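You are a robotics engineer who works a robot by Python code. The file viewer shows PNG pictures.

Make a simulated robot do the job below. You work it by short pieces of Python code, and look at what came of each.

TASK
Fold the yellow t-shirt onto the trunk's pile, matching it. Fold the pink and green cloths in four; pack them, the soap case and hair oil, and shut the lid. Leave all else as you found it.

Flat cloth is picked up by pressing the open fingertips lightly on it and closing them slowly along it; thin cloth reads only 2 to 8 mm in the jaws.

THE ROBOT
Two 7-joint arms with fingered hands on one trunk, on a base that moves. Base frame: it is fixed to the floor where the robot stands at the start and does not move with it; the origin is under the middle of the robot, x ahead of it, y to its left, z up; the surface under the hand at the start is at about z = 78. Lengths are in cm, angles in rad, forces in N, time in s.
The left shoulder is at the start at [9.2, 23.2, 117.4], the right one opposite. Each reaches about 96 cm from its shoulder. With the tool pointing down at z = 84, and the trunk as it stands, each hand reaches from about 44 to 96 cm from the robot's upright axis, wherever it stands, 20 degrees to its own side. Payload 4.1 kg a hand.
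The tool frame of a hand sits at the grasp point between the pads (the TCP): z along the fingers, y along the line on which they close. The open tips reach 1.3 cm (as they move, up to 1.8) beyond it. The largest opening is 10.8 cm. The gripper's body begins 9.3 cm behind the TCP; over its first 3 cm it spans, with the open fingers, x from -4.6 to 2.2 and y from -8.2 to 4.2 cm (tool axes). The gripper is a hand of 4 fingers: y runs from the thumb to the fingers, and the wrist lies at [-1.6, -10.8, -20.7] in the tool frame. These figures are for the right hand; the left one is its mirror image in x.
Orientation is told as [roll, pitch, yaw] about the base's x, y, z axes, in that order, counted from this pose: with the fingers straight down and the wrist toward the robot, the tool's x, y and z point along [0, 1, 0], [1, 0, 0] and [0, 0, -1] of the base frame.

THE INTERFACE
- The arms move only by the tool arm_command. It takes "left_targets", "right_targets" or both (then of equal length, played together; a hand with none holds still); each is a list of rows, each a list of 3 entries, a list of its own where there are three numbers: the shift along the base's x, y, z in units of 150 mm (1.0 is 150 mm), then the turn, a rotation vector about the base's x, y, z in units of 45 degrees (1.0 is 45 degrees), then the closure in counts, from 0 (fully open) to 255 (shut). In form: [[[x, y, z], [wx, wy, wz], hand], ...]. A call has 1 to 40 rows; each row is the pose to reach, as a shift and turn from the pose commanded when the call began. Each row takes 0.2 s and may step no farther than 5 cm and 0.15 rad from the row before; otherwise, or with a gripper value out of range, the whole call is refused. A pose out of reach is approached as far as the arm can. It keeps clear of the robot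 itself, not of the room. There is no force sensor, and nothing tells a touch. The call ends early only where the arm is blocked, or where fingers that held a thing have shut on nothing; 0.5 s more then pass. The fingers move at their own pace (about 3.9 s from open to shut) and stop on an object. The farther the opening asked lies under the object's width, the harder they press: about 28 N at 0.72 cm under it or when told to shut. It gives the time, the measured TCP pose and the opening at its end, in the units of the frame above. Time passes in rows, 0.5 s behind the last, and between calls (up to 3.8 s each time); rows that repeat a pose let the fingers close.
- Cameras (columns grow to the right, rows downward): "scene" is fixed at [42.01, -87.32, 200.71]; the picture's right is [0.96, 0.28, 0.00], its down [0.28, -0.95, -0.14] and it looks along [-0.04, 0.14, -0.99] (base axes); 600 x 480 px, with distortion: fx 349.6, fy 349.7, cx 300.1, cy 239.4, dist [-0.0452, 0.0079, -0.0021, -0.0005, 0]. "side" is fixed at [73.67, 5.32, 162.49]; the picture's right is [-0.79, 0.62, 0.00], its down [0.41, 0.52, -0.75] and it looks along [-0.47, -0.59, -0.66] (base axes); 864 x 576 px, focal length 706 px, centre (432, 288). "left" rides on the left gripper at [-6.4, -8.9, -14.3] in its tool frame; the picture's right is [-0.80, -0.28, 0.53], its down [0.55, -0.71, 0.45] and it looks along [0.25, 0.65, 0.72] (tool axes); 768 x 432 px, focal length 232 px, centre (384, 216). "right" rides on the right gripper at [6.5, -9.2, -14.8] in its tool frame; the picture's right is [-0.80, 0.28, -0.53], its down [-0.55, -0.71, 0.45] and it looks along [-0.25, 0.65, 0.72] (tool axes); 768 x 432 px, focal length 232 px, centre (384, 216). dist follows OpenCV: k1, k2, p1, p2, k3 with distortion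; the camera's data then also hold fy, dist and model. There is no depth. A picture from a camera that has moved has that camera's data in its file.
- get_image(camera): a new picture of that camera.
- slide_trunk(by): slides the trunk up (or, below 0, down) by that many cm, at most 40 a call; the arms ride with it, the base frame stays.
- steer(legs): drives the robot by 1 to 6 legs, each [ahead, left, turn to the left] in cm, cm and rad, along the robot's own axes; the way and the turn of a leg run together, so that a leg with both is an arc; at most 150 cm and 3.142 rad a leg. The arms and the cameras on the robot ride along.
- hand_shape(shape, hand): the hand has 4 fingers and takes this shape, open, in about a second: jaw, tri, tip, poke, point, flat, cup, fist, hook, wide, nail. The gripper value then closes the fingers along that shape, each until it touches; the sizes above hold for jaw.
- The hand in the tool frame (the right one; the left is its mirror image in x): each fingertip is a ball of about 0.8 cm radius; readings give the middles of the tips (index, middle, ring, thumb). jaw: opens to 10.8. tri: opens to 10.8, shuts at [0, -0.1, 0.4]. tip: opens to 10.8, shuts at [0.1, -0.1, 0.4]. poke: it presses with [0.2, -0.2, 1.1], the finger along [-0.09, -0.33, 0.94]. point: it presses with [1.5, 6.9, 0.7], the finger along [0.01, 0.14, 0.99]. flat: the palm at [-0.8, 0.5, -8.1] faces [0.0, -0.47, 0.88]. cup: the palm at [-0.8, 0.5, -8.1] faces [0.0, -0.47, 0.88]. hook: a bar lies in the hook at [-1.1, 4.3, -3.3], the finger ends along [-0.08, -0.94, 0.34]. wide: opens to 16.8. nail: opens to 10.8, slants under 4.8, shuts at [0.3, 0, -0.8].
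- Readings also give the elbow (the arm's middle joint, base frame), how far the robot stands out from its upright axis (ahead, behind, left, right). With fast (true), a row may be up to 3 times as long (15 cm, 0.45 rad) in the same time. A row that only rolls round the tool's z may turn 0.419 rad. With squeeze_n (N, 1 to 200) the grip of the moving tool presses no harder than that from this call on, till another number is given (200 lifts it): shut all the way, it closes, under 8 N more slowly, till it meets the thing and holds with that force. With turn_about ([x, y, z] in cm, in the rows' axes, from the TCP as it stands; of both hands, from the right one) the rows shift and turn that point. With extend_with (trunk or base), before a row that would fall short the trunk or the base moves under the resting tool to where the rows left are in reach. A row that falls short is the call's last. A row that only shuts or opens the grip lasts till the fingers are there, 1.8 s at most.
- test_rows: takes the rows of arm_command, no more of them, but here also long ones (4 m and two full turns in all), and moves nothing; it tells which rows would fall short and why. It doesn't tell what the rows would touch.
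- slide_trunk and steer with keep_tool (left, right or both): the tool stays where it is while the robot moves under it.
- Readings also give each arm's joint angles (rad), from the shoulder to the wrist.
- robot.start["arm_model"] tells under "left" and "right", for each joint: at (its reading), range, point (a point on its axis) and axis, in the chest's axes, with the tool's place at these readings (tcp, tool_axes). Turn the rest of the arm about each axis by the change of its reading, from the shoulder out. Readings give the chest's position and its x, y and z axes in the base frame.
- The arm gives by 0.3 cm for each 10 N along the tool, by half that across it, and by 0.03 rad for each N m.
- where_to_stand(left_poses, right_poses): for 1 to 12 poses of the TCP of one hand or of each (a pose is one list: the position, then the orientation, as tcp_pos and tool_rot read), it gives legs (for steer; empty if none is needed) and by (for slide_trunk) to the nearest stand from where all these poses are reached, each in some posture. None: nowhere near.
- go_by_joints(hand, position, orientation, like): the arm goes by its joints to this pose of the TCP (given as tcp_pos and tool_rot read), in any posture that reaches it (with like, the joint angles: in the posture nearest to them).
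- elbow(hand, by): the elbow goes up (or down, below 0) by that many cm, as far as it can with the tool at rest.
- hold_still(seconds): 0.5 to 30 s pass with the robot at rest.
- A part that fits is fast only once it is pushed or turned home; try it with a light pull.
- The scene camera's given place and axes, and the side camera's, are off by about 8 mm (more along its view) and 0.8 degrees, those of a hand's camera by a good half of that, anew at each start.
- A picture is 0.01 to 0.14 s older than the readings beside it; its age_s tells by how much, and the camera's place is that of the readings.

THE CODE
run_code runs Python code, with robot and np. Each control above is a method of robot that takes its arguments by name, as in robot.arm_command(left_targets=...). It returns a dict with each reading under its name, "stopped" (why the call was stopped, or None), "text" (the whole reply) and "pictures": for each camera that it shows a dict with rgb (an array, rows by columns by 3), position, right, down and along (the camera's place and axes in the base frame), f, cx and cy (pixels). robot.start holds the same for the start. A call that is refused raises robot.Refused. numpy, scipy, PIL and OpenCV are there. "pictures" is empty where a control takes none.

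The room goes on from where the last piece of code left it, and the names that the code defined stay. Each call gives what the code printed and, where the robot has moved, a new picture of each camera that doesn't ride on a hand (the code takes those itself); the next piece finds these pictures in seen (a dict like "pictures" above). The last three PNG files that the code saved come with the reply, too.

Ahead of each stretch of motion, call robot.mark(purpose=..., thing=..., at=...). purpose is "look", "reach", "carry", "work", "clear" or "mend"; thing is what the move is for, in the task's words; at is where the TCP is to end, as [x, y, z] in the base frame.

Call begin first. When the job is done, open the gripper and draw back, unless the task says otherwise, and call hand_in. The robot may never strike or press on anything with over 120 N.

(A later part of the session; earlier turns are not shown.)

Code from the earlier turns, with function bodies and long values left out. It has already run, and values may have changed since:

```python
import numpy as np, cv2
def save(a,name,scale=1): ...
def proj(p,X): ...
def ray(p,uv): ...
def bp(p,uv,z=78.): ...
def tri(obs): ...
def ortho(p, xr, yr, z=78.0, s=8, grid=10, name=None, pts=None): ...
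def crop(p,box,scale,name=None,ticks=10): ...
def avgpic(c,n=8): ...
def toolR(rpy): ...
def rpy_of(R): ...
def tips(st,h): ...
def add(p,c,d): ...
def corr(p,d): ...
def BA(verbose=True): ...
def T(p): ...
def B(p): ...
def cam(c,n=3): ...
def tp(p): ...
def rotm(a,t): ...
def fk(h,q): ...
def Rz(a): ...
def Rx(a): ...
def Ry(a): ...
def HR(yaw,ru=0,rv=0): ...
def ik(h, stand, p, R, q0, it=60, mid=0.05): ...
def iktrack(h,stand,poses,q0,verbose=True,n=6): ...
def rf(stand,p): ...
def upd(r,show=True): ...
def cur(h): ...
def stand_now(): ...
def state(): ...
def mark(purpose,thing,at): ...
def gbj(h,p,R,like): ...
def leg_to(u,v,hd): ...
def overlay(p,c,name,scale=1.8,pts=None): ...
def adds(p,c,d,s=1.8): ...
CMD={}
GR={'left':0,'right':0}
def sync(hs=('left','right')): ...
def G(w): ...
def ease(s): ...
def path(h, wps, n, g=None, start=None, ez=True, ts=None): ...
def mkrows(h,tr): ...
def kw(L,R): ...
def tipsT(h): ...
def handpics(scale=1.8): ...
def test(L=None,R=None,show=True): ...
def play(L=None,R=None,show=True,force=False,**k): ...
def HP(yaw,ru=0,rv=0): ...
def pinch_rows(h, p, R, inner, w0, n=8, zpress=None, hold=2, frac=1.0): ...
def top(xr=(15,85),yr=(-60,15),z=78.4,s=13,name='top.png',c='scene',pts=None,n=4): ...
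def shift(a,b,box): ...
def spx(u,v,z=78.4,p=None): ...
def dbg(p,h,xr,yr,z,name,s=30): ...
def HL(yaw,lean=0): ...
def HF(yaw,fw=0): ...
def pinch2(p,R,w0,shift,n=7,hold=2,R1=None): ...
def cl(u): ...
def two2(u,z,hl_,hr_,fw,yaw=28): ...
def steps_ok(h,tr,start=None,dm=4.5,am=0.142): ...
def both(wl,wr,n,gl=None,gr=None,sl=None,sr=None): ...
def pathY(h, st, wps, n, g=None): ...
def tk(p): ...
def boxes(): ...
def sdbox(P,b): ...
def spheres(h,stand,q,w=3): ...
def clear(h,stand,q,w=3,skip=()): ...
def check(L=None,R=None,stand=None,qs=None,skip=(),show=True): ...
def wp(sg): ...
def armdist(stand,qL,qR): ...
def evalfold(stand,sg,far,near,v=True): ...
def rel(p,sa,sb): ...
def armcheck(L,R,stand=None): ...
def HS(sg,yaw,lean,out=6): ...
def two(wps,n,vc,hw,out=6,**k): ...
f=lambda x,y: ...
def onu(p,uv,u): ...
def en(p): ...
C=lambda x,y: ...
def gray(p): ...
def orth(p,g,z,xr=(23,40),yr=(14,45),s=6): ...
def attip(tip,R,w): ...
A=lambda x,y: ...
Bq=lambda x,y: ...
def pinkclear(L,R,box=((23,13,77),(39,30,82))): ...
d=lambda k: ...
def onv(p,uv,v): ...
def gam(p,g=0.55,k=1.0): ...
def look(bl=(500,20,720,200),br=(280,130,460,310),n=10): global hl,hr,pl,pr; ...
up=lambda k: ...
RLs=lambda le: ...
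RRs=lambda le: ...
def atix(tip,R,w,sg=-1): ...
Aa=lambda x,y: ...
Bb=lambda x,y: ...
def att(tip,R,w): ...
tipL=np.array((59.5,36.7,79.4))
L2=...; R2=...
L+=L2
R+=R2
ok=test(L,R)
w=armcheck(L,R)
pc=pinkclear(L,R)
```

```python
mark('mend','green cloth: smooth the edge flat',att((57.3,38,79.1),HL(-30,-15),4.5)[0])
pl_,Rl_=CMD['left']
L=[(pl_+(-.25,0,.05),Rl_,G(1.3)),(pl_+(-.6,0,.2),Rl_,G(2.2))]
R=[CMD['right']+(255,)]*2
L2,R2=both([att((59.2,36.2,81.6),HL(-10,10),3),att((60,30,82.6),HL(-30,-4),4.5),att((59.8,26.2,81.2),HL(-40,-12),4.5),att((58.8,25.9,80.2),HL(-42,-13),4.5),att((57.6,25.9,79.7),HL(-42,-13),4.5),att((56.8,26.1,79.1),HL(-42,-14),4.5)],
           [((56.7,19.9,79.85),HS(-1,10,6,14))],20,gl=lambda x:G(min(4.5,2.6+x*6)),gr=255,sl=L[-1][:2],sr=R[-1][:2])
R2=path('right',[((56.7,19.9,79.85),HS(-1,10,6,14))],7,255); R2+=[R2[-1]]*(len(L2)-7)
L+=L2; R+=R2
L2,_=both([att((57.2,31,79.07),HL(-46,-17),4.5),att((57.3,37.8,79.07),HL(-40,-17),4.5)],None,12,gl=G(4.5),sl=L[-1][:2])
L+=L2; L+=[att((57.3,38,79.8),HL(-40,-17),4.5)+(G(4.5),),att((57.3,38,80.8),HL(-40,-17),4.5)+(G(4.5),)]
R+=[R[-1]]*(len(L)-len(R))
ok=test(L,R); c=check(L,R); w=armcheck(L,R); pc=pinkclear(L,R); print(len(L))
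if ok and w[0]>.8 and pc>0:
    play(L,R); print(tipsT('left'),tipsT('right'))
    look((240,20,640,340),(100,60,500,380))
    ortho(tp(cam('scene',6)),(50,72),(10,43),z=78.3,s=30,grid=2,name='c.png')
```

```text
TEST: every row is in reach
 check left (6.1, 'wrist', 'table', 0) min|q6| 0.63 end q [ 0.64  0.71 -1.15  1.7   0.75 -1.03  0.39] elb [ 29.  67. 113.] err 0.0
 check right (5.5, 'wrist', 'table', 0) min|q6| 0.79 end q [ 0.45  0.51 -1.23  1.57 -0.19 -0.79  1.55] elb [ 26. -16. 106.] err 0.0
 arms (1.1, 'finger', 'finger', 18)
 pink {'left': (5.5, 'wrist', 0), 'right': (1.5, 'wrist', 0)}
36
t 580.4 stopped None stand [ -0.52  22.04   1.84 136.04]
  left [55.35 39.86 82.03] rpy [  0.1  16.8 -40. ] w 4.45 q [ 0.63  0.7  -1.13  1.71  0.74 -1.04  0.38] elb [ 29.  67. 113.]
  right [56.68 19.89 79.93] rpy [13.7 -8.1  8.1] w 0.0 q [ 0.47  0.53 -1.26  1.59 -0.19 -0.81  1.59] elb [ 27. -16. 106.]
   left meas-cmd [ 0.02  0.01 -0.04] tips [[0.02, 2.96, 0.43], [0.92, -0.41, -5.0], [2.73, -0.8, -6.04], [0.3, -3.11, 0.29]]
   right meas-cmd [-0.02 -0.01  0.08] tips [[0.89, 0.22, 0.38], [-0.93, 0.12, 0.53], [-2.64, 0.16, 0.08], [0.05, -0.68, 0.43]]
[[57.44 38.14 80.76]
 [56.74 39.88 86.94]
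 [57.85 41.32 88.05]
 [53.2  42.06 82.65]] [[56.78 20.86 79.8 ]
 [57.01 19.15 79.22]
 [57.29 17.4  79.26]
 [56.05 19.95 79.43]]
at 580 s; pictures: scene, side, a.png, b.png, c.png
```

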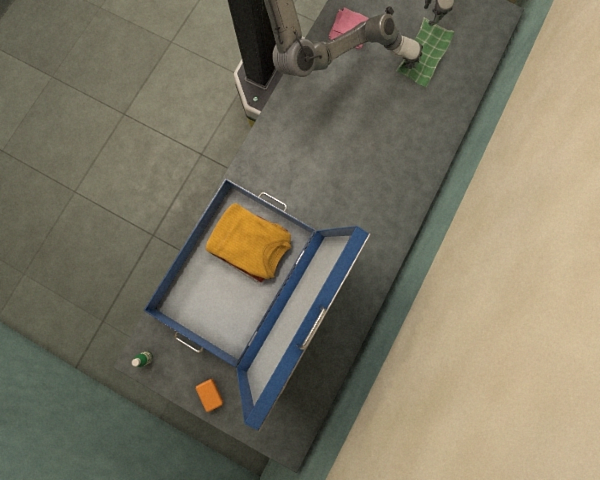

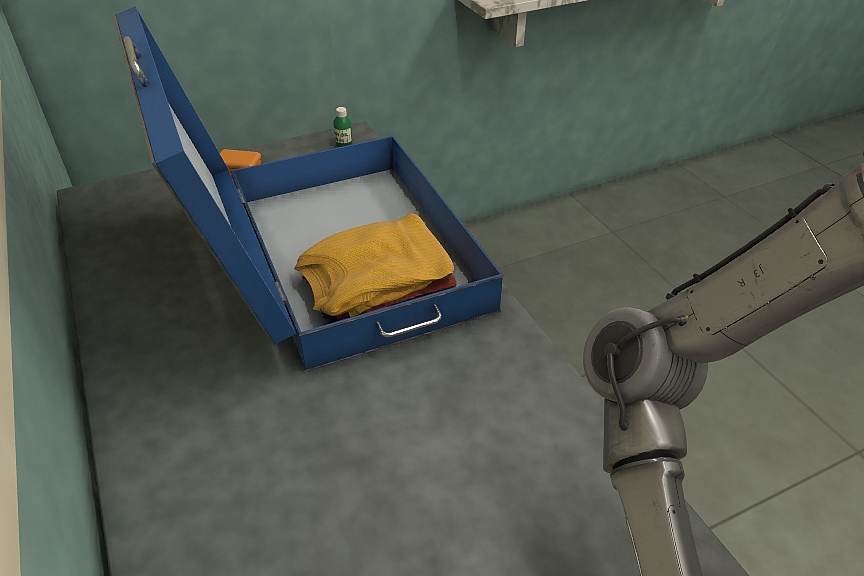

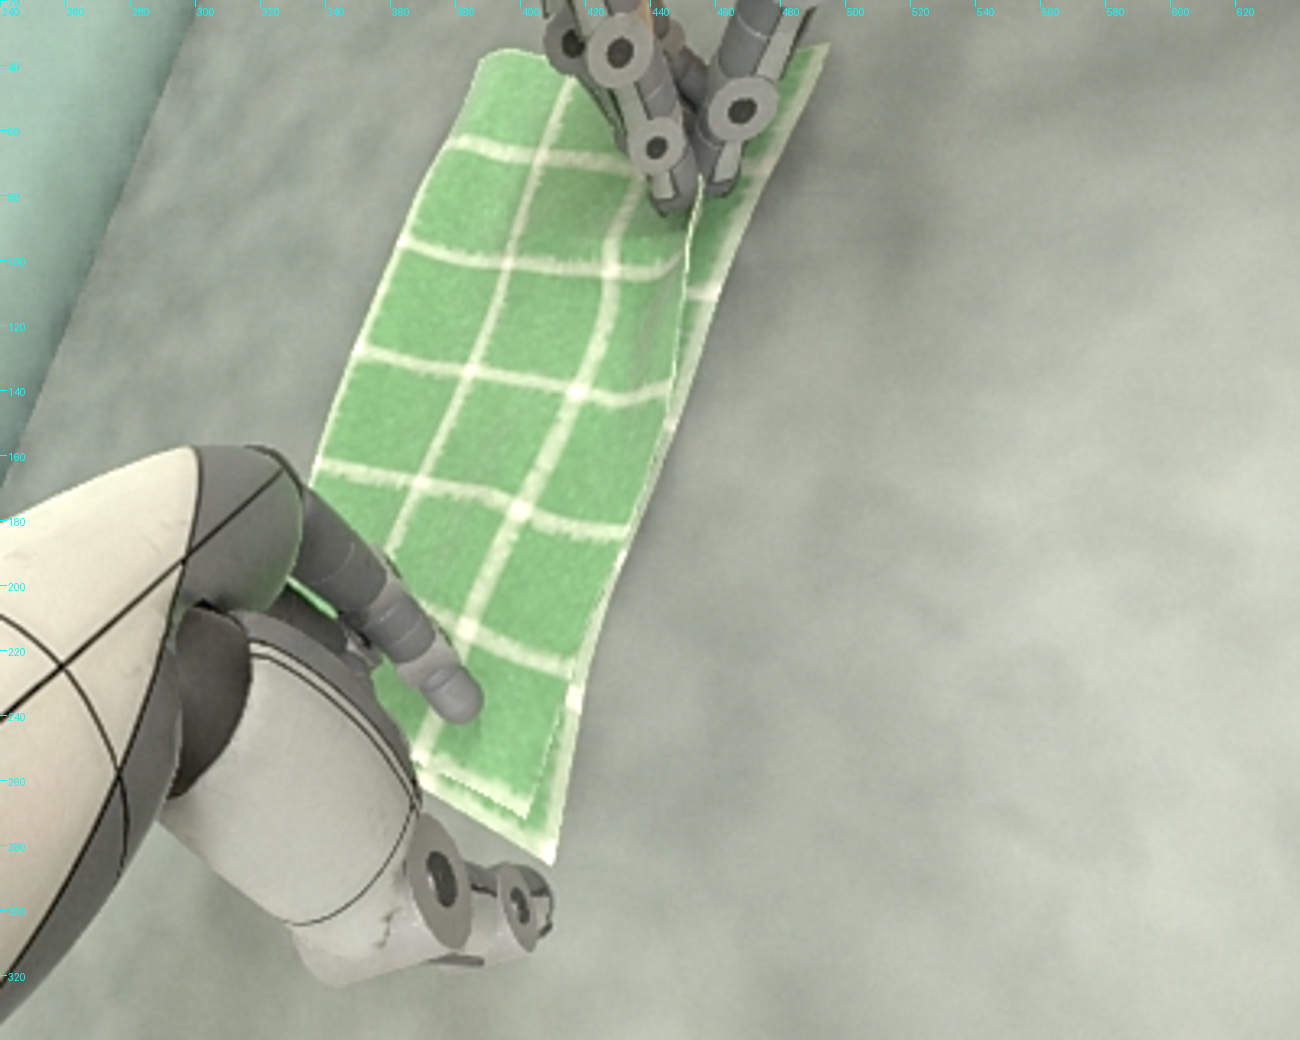

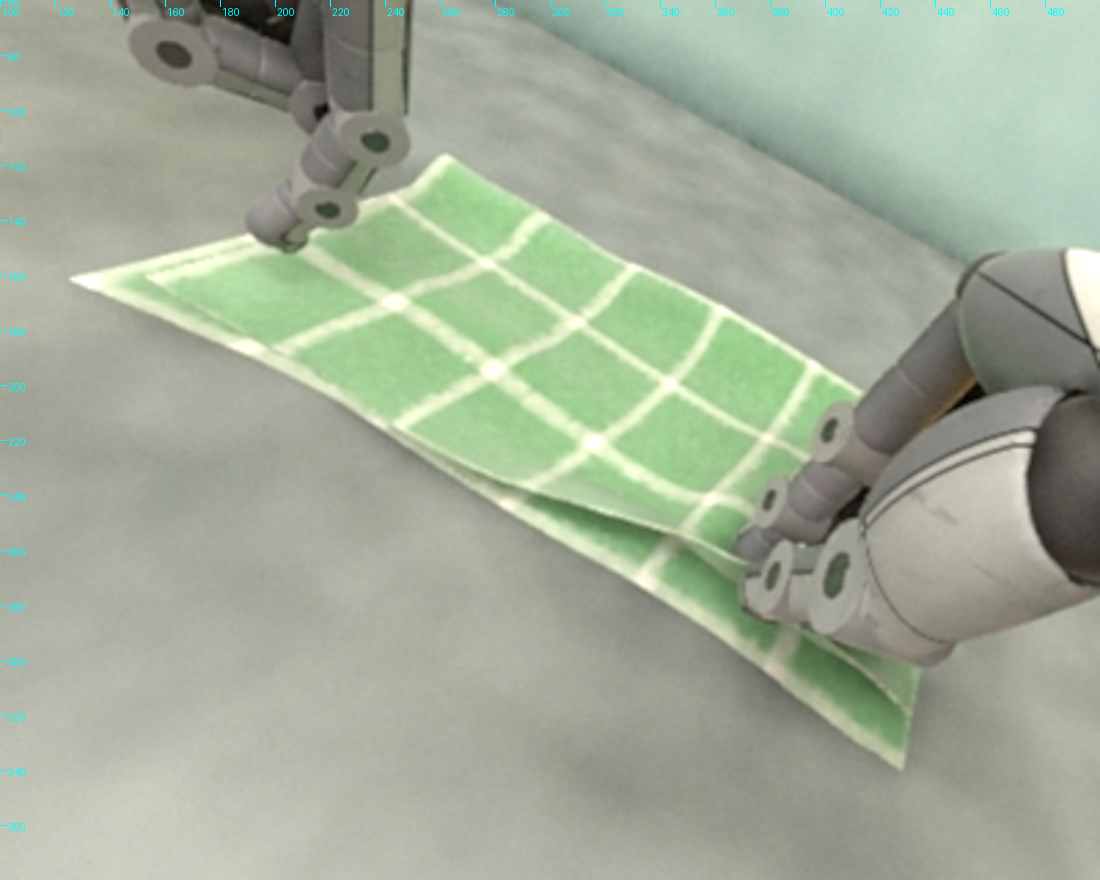

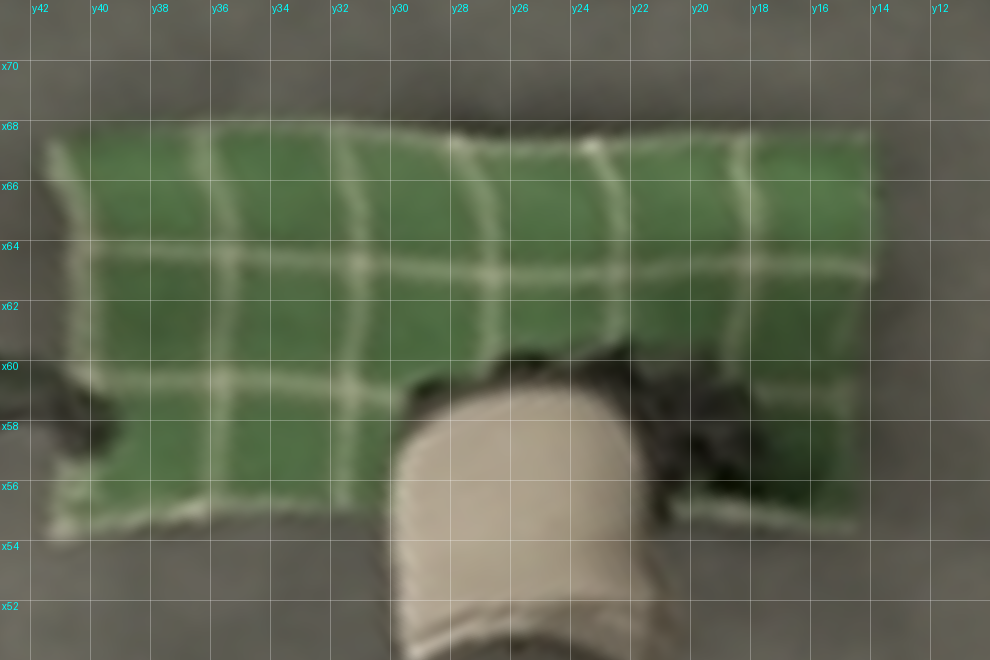

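```python
mark('work','green cloth: press the edge flat and let go',(60,22,86))
pr_,Rr_=CMD['right']
R=[(pr_+(-.3,0,0),Rr_,G(1.3)),(pr_+(-.8,0,0),Rr_,G(2.4))]
_,R2=both(None,[attip((56.3,19.9,79.35),HS(-1,4,0,6),3),attip((56.0,19.9,79.0),HS(-1,2,-4,3),3)],5,gr=G(3),sr=R[-1][:2]); R+=R2
L=[CMD['left']+(GR['left'],)]*len(R)
L2,R2=both([((56,41,86),HL(-55,-5)),((57.5,40,88),HL(-75,0))],[attip((56.2,19.9,81.2),HS(-1,6,-3,3),3),((60,21,85),HL(42,0)),((65.5,23.5,85),HL(82,0))],13,gl=G(6),gr=G(3),sl=L[-1][:2],sr=R[-1][:2])
L+=L2;R+=R2
ok=test(L,R); c=check(L,R); w=armcheck(L,R); pc=pinkclear(L,R); print(len(L))
if ok and w[0]>.8 and pc>0:
    play(L,R)
    upd(robot.hand_shape(shape='jaw',hand='left'),False); GR['left']=0; sync(('left',))
    hl,hr=handpics()
    ortho(tp(cam('scene',6)),(50,72),(10,45),z=78.3,s=30,grid=2,name='c.png')
```

```text
TEST: every row is in reach
 check left (9.7, 'palm', 'table', 0) min|q6| 0.72 end q [ 0.77  0.88 -1.17  1.73  1.4  -0.74 -0.52] elb [ 31.  71. 120.] err 0.0
 check right (6.8, 'palm', 'table', 0) min|q6| 0.15 end q [ 1.2   0.46 -1.66  1.22  1.88 -0.47 -0.68] elb [ 45.  -7. 125.] err 0.0
 arms (8.4, 'finger', 'finger', 21)
 pink {'left': (17.1, 'thumb', 0), 'right': (5.7, 'wrist', 0)}
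22
t 585.7 stopped None stand [ -0.52  22.04   1.84 136.11]
  left [57.59 40.07 87.97] rpy [  0.1   0.1 -75. ] w 5.86 q [ 0.78  0.88 -1.18  1.74  1.39 -0.73 -0.51] elb [ 31.  71. 120.]
  right [65.54 23.56 85.03] rpy [ 0.1  0.  82.2] w 3.02 q [ 1.18  0.48 -1.62  1.25  1.81 -0.49 -0.65] elb [ 45.  -8. 124.]
   left meas-cmd [ 0.09  0.07 -0.03] tips [[0.0, 3.76, 0.38], [0.92, -0.41, -5.0], [2.73, -0.8, -6.04], [0.42, -3.75, 0.33]]
   right meas-cmd [0.04 0.06 0.03] tips [[0.89, 2.31, 0.41], [-1.0, 2.36, 0.41], [-2.64, 2.22, -0.01], [-0.06, -2.32, 0.3]]
at 587 s; pictures: scene, side, hl.png, hr.png, c.png
```

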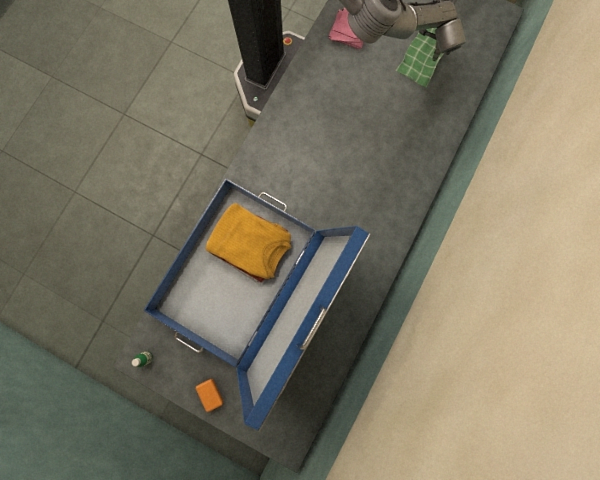

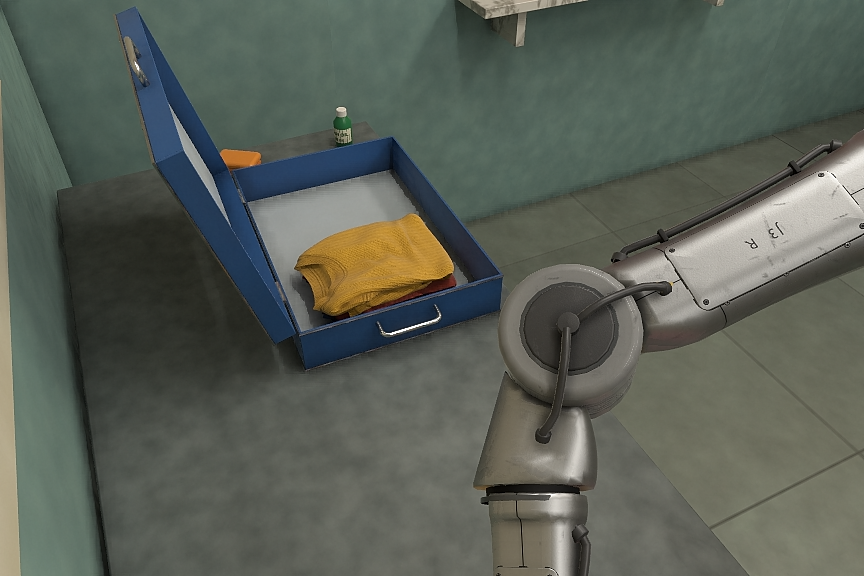

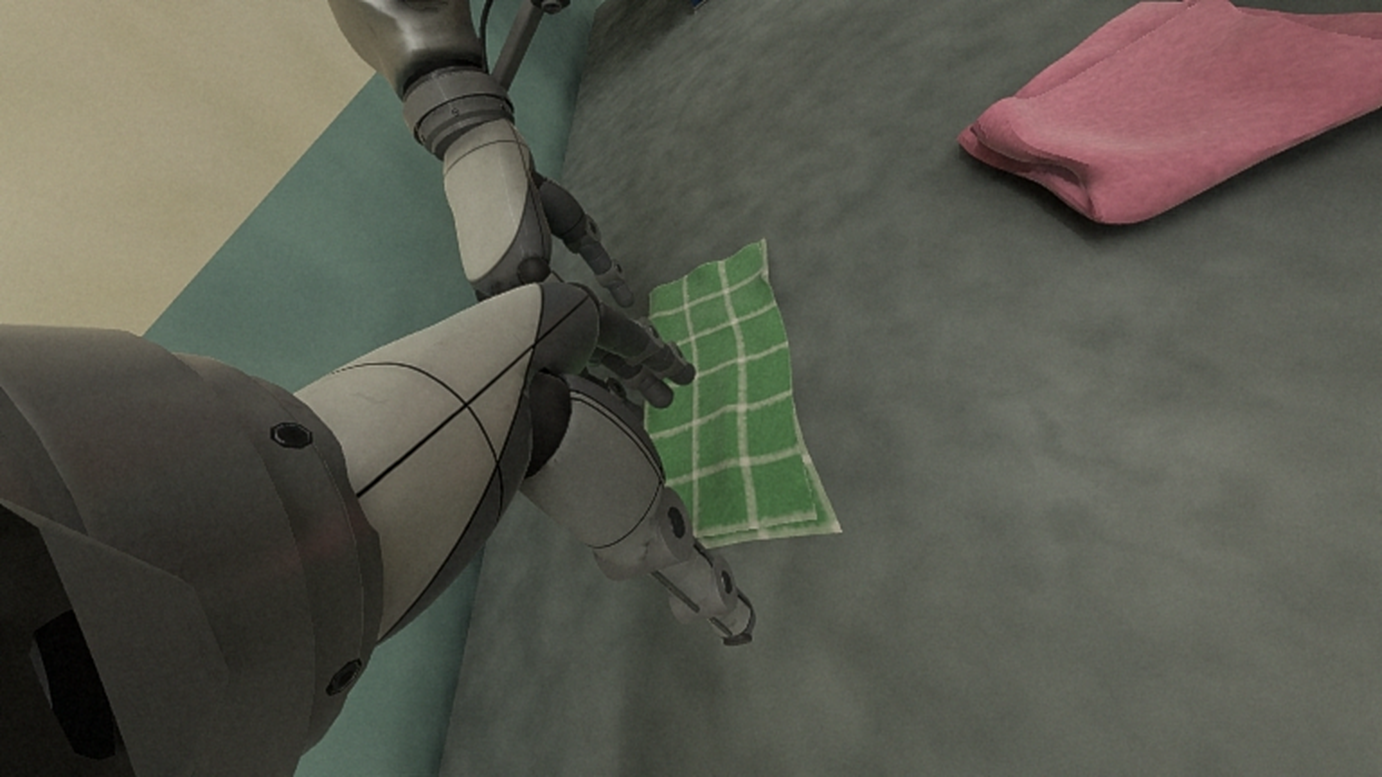

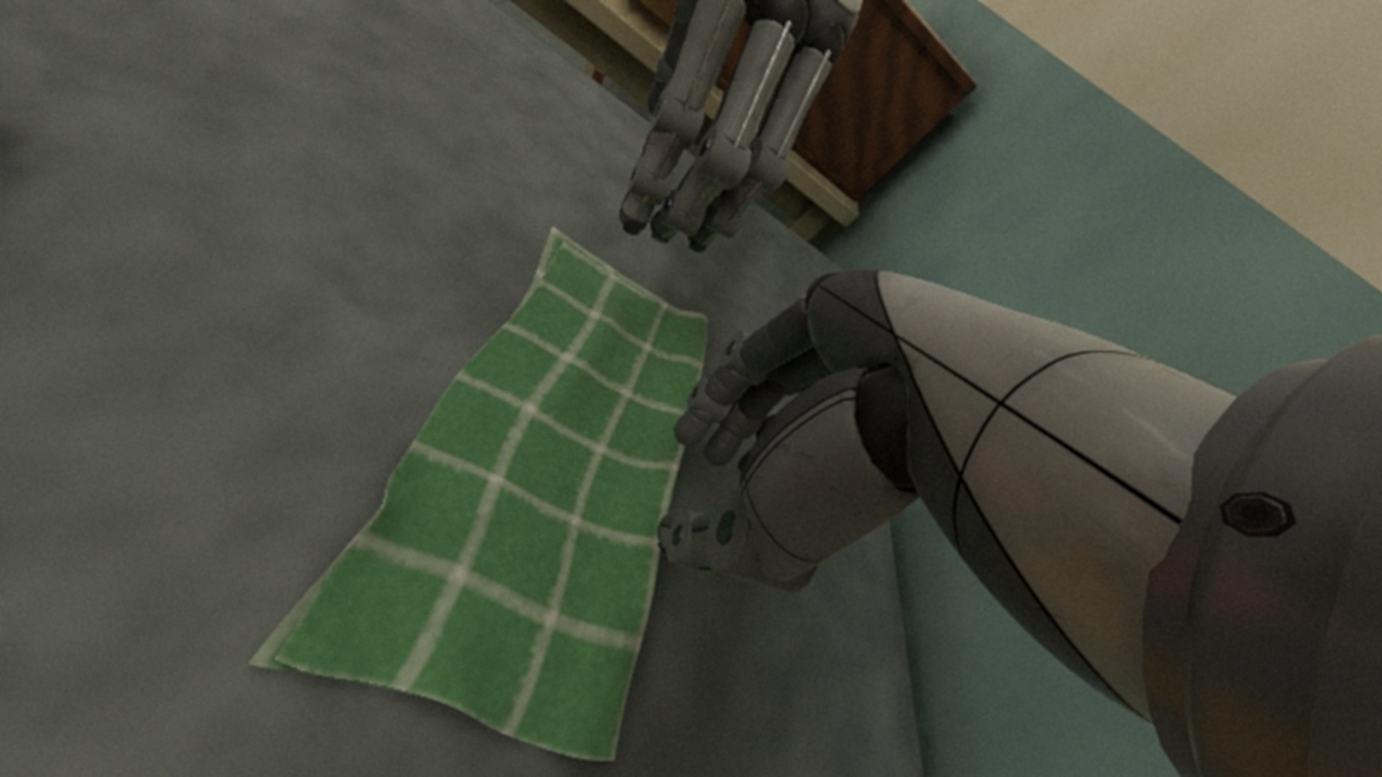

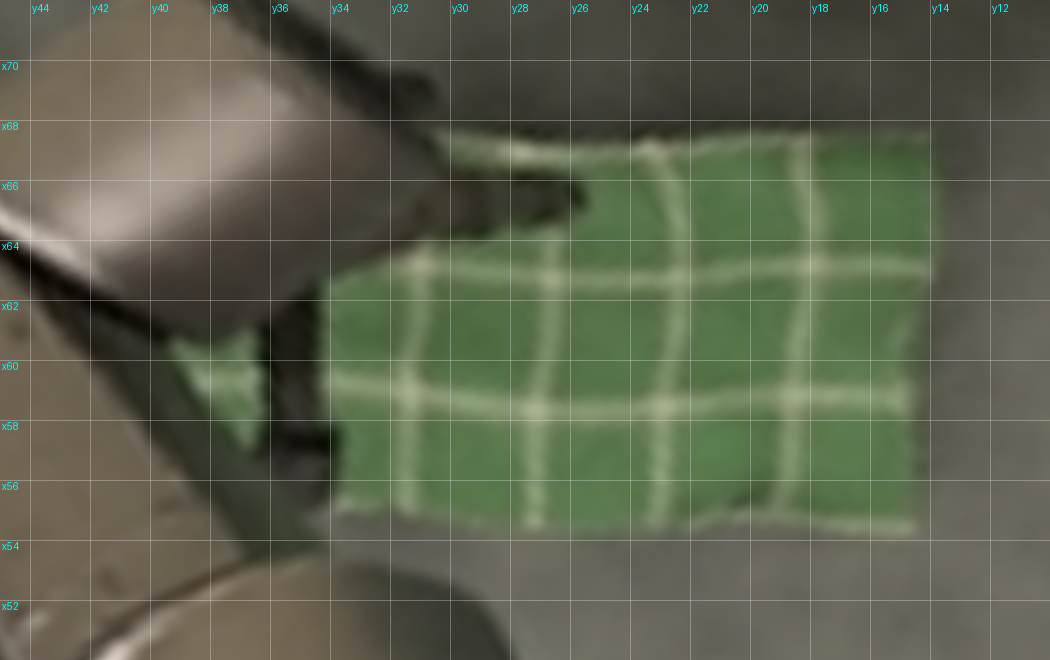

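```python
pl=cam('left',8); pr=cam('right',8); hl,hr=tp(pl),tp(pr)
ortho(dict(hl,rgb=gam(pl,.75,1.9)),(51,71),(11,44),z=78.35,s=40,grid=2,name='a.png')
ortho(dict(hr,rgb=gam(pr,.75,2.2)),(51,71),(11,44),z=78.35,s=40,grid=2,name='b.png')
f=lambda x,y:(x/1.8,y/1.8)
for k,(a,b) in {'S3 T2':((739,362),(530,408)),'S3 edge':((787,344),(458,376)),'S2 T2':((731,321),(496,478)),'S2 X':((690,337),(575,521)),'S4 T2':((742,408),(569,357)),'S4 X':((695,422),(626,391)),'S1 crease':((650,316),(638,642))}.items():
    X,e=tri([(hl,f(*a)),(hr,f(*b))]); print(k,X.round(2),np.round(e,2))
```

```text
S3 T2 [58.59 27.27 78.22] [0.1 0.1]
S3 edge [54.62 27.32 78.04] [0.02 0.02]
S2 T2 [58.62 22.95 78.47] [0.09 0.09]
S2 X [62.95 22.39 78.26] [0.05 0.05]
S4 T2 [59.12 31.5  78.22] [0.06 0.06]
S4 X [63.26 31.19 78.18] [0.01 0.01]
S1 crease [67.26 17.9  78.91] [0.2 0.2]
at 587 s; pictures: a.png, b.png
```

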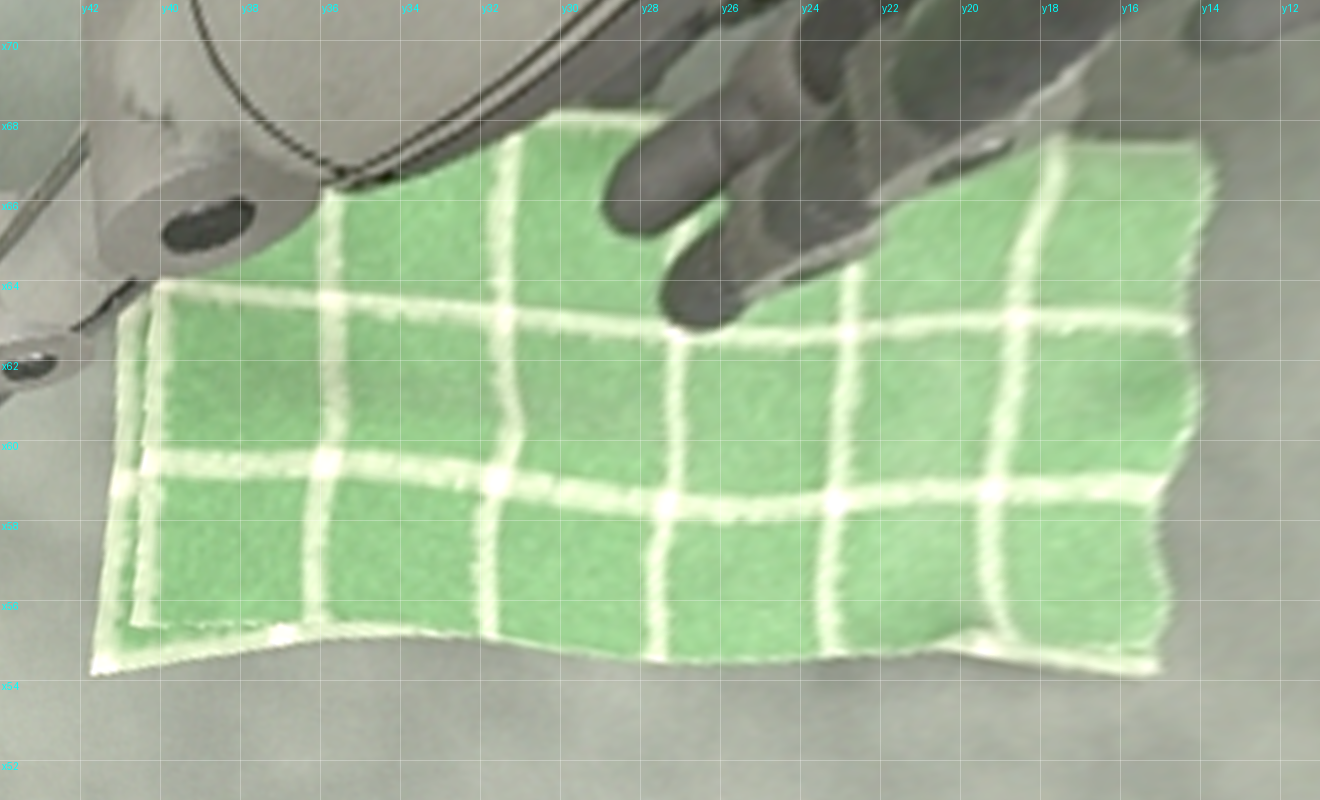

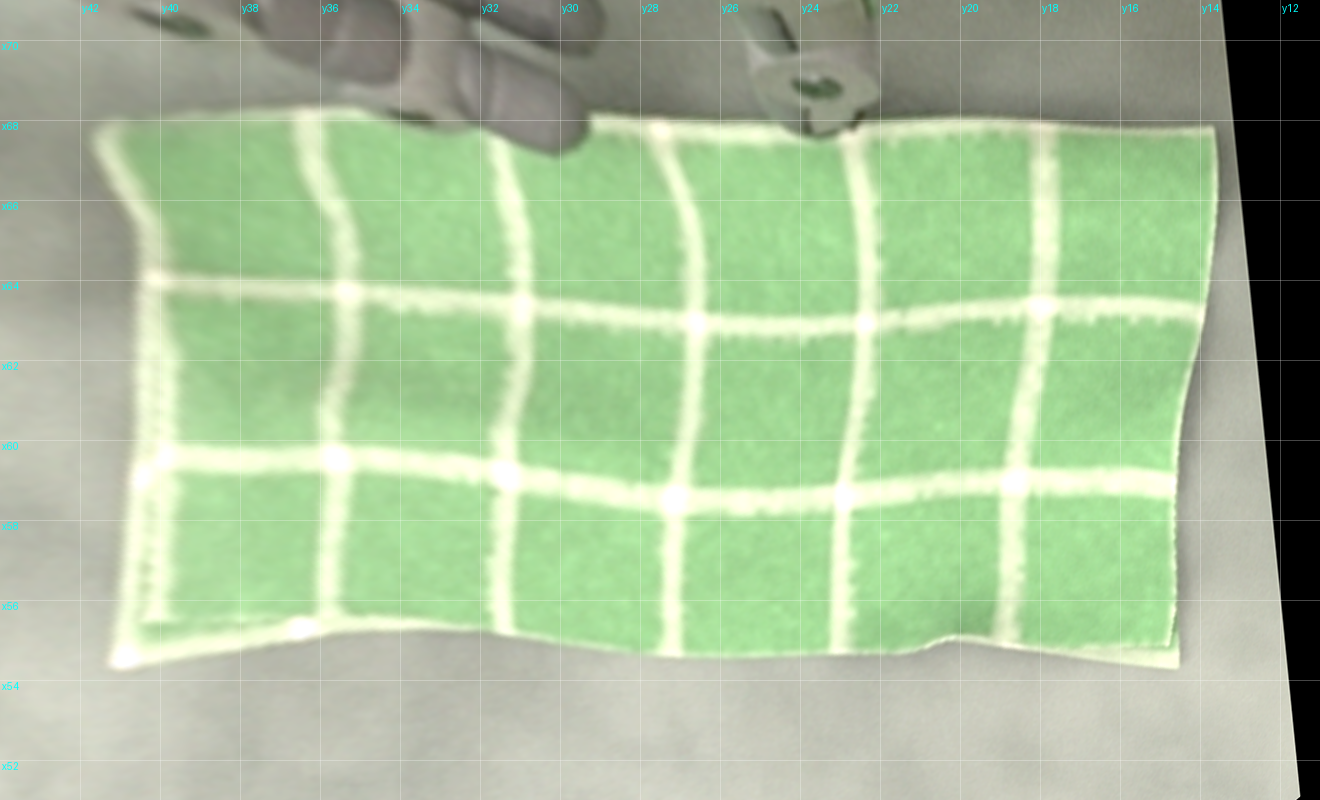

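```python
pF=np.array((66.25,27.0,79.05)); RF=HL(87,1.5)
mark('reach','green cloth: middle of the first crease',pF)
L,R=both([((57,38.5,87),HL(-88,0))],[((66.2,26.8,82),RF),(pF,RF)],10,gl=G(5.5),gr=G(2.8))
R2=pinch2(pF,RF,2.8,0,7,2,HL(87,3)); R+=R2; L+=[L[-1]]*len(R2)
ok=test(L,R); c=check(L,R); w=armcheck(L,R); print(len(L))
if ok and w[0]>.8:
    play(L,R,squeeze_n=16)
    mark('work','green cloth: lift it along the middle stripe',pF+up(3.3))
    _,R=both(None,[(pF+(-.3,0,3.3),HL(87,2))],6,gr=255); L=[CMD['left']+(GR['left'],)]*len(R)
    play(L,R)
    look((300,110,540,330),(150,110,480,420))
```

```text
TEST: every row is in reach
 check left (14.8, 'palm', 'table', 8) min|q6| 0.73 end q [ 0.82  0.82 -1.18  1.64  1.59 -0.84 -0.84] elb [ 33.  69. 120.] err 0.0
 check right (6.8, 'palm', 'table', 9) min|q6| 0.52 end q [ 1.03  0.2  -1.32  0.75  1.91 -0.72 -1.15] elb [ 42.   0. 117.] err 0.0
 arms (5.3, 'finger', 'finger', 6)
19
t 591.7 stopped None stand [ -0.52  22.04   1.84 136.11]
  left [56.92 38.4  86.99] rpy [  0.   -0.4 -87.9] w 5.52 q [ 0.82  0.82 -1.18  1.65  1.58 -0.83 -0.83] elb [ 32.  69. 120.]
  right [66.35 27.06 79.23] rpy [ 0.  -3.  87.1] w 0.63 q [ 1.04  0.24 -1.35  0.8   1.92 -0.7  -1.12] elb [ 42.  -0. 118.]
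   left meas-cmd [-0.08 -0.1  -0.01] tips [[-0.92, 3.49, 0.52], [1.01, 3.66, 0.33], [2.72, 3.64, -0.02], [0.32, -3.53, 0.24]]
   right meas-cmd [0.1  0.06 0.18] tips [[0.9, 1.2, 0.4], [-1.07, 1.13, 0.32], [-2.69, 0.6, -0.04], [0.21, -0.23, 0.11]]
t 593.4 stopped None stand [ -0.52  22.04   1.84 136.04]
  left [56.95 38.38 86.99] rpy [  0.   -0.4 -87.9] w 5.52 q [ 0.82  0.82 -1.18  1.65  1.58 -0.83 -0.83] elb [ 32.  69. 120.]
  right [65.93 27.   82.42] rpy [ 0.3 -2.1 87.1] w 0.36 q [ 1.11  0.34 -1.47  1.01  1.91 -0.63 -0.94] elb [ 44.  -3. 121.]
   left meas-cmd [-0.05 -0.12 -0.01] tips [[-0.92, 3.49, 0.52], [1.01, 3.66, 0.33], [2.72, 3.64, -0.02], [0.32, -3.53, 0.24]]
   right meas-cmd [-0.02 -0.    0.07] tips [[0.92, 1.04, 0.38], [-0.99, 0.36, 0.26], [-2.73, 0.44, -0.02], [0.23, -0.14, 0.13]]
at 593 s; pictures: scene, side, a.png, b.png
```

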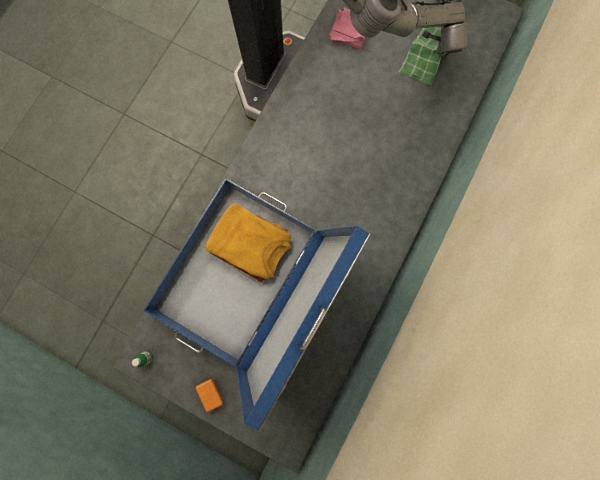

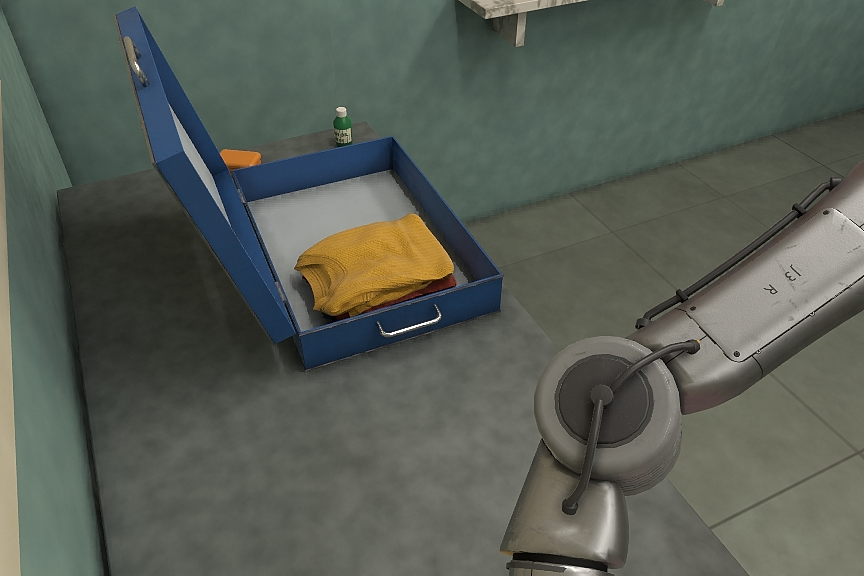

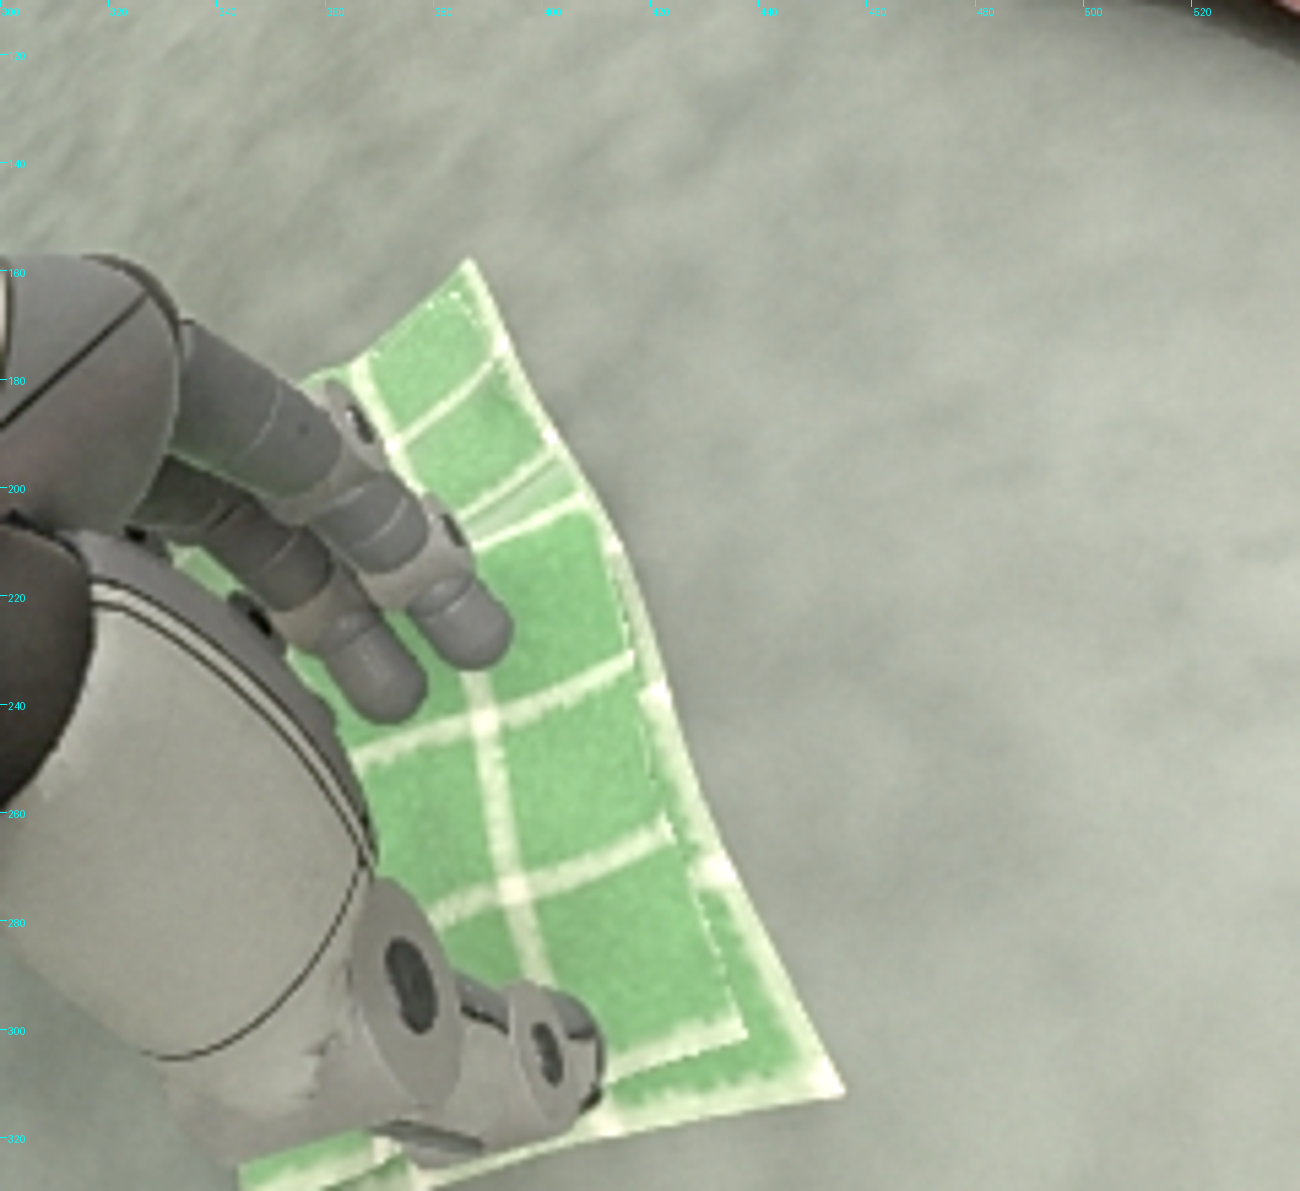

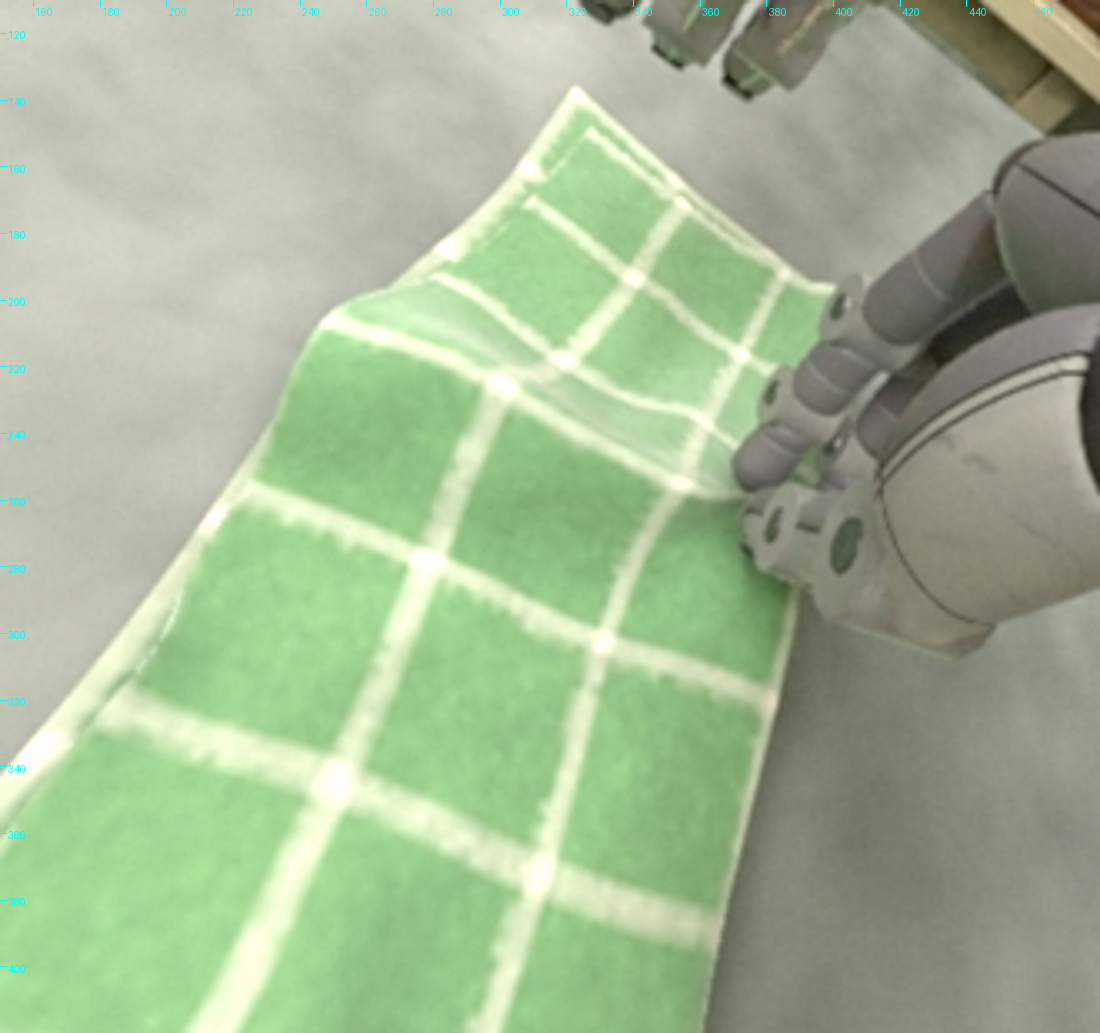

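```python
Aa=lambda x,y:(300+x*240/1300,110+y*240/1300); Bb=lambda x,y:(150+x*330/1100,110+y*330/1100)
prs={'S3 edge':((585,497),(328,319)),'S4 edge':((632,657),(436,276)),'S4 bot':((656,691),(447,250)),'S4 T2':((483,720),(563,360)),'S2 edge':((548,445),(245,488)),'S2 bot':((551,436),(215,520)),'S5 bot':((712,868),(529,169)),'S1 T2':((392,446),(337,778))}
for k,(a,b) in prs.items():
    X,e=tri([(hl,Aa(*a)),(hr,Bb(*b))]); print(k,X.round(2),np.round(e,2))
for k,uv,v in (('S3 T2',(502,385),27.2),('S3 X',(682,483),26.9),('near pinch',(745,495),26.9)): print(k,onv(hr,Bb(*uv),v).round(2))
sc=tp(cam('scene',8)); ortho(sc,(50,72),(10,45),z=78.3,s=30,grid=2,name='c.png')
crop(gam(pl,.75,1.9),(385,180,435,235),20,'a.png',ticks=10)
crop(gam(pr,.75,2.2),(330,200,420,300),11,'b.png',ticks=10)
```

```text
S3 edge [55.05 27.6  79.77] [0.02 0.02]
S4 edge [55.99 31.24 78.17] [0.04 0.04]
S4 bot [55.8  32.31 78.05] [0.01 0.01]
S4 T2 [60.02 30.74 78.4 ] [0.03 0.03]
S2 edge [55.69 24.03 78.35] [0.03 0.03]
S2 bot [55.59 23.36 77.92] [0. 0.]
S5 bot [56.22 36.77 78.11] [0.01 0.01]
S1 T2 [60.21 19.98 77.97] [0.02 0.02]
S3 T2 [58.98 27.2  81.47]
S3 X [63.46 26.9  81.95]
near pinch [64.69 26.9  82.77]
at 593 s; pictures: c.png, a.png, b.png
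```

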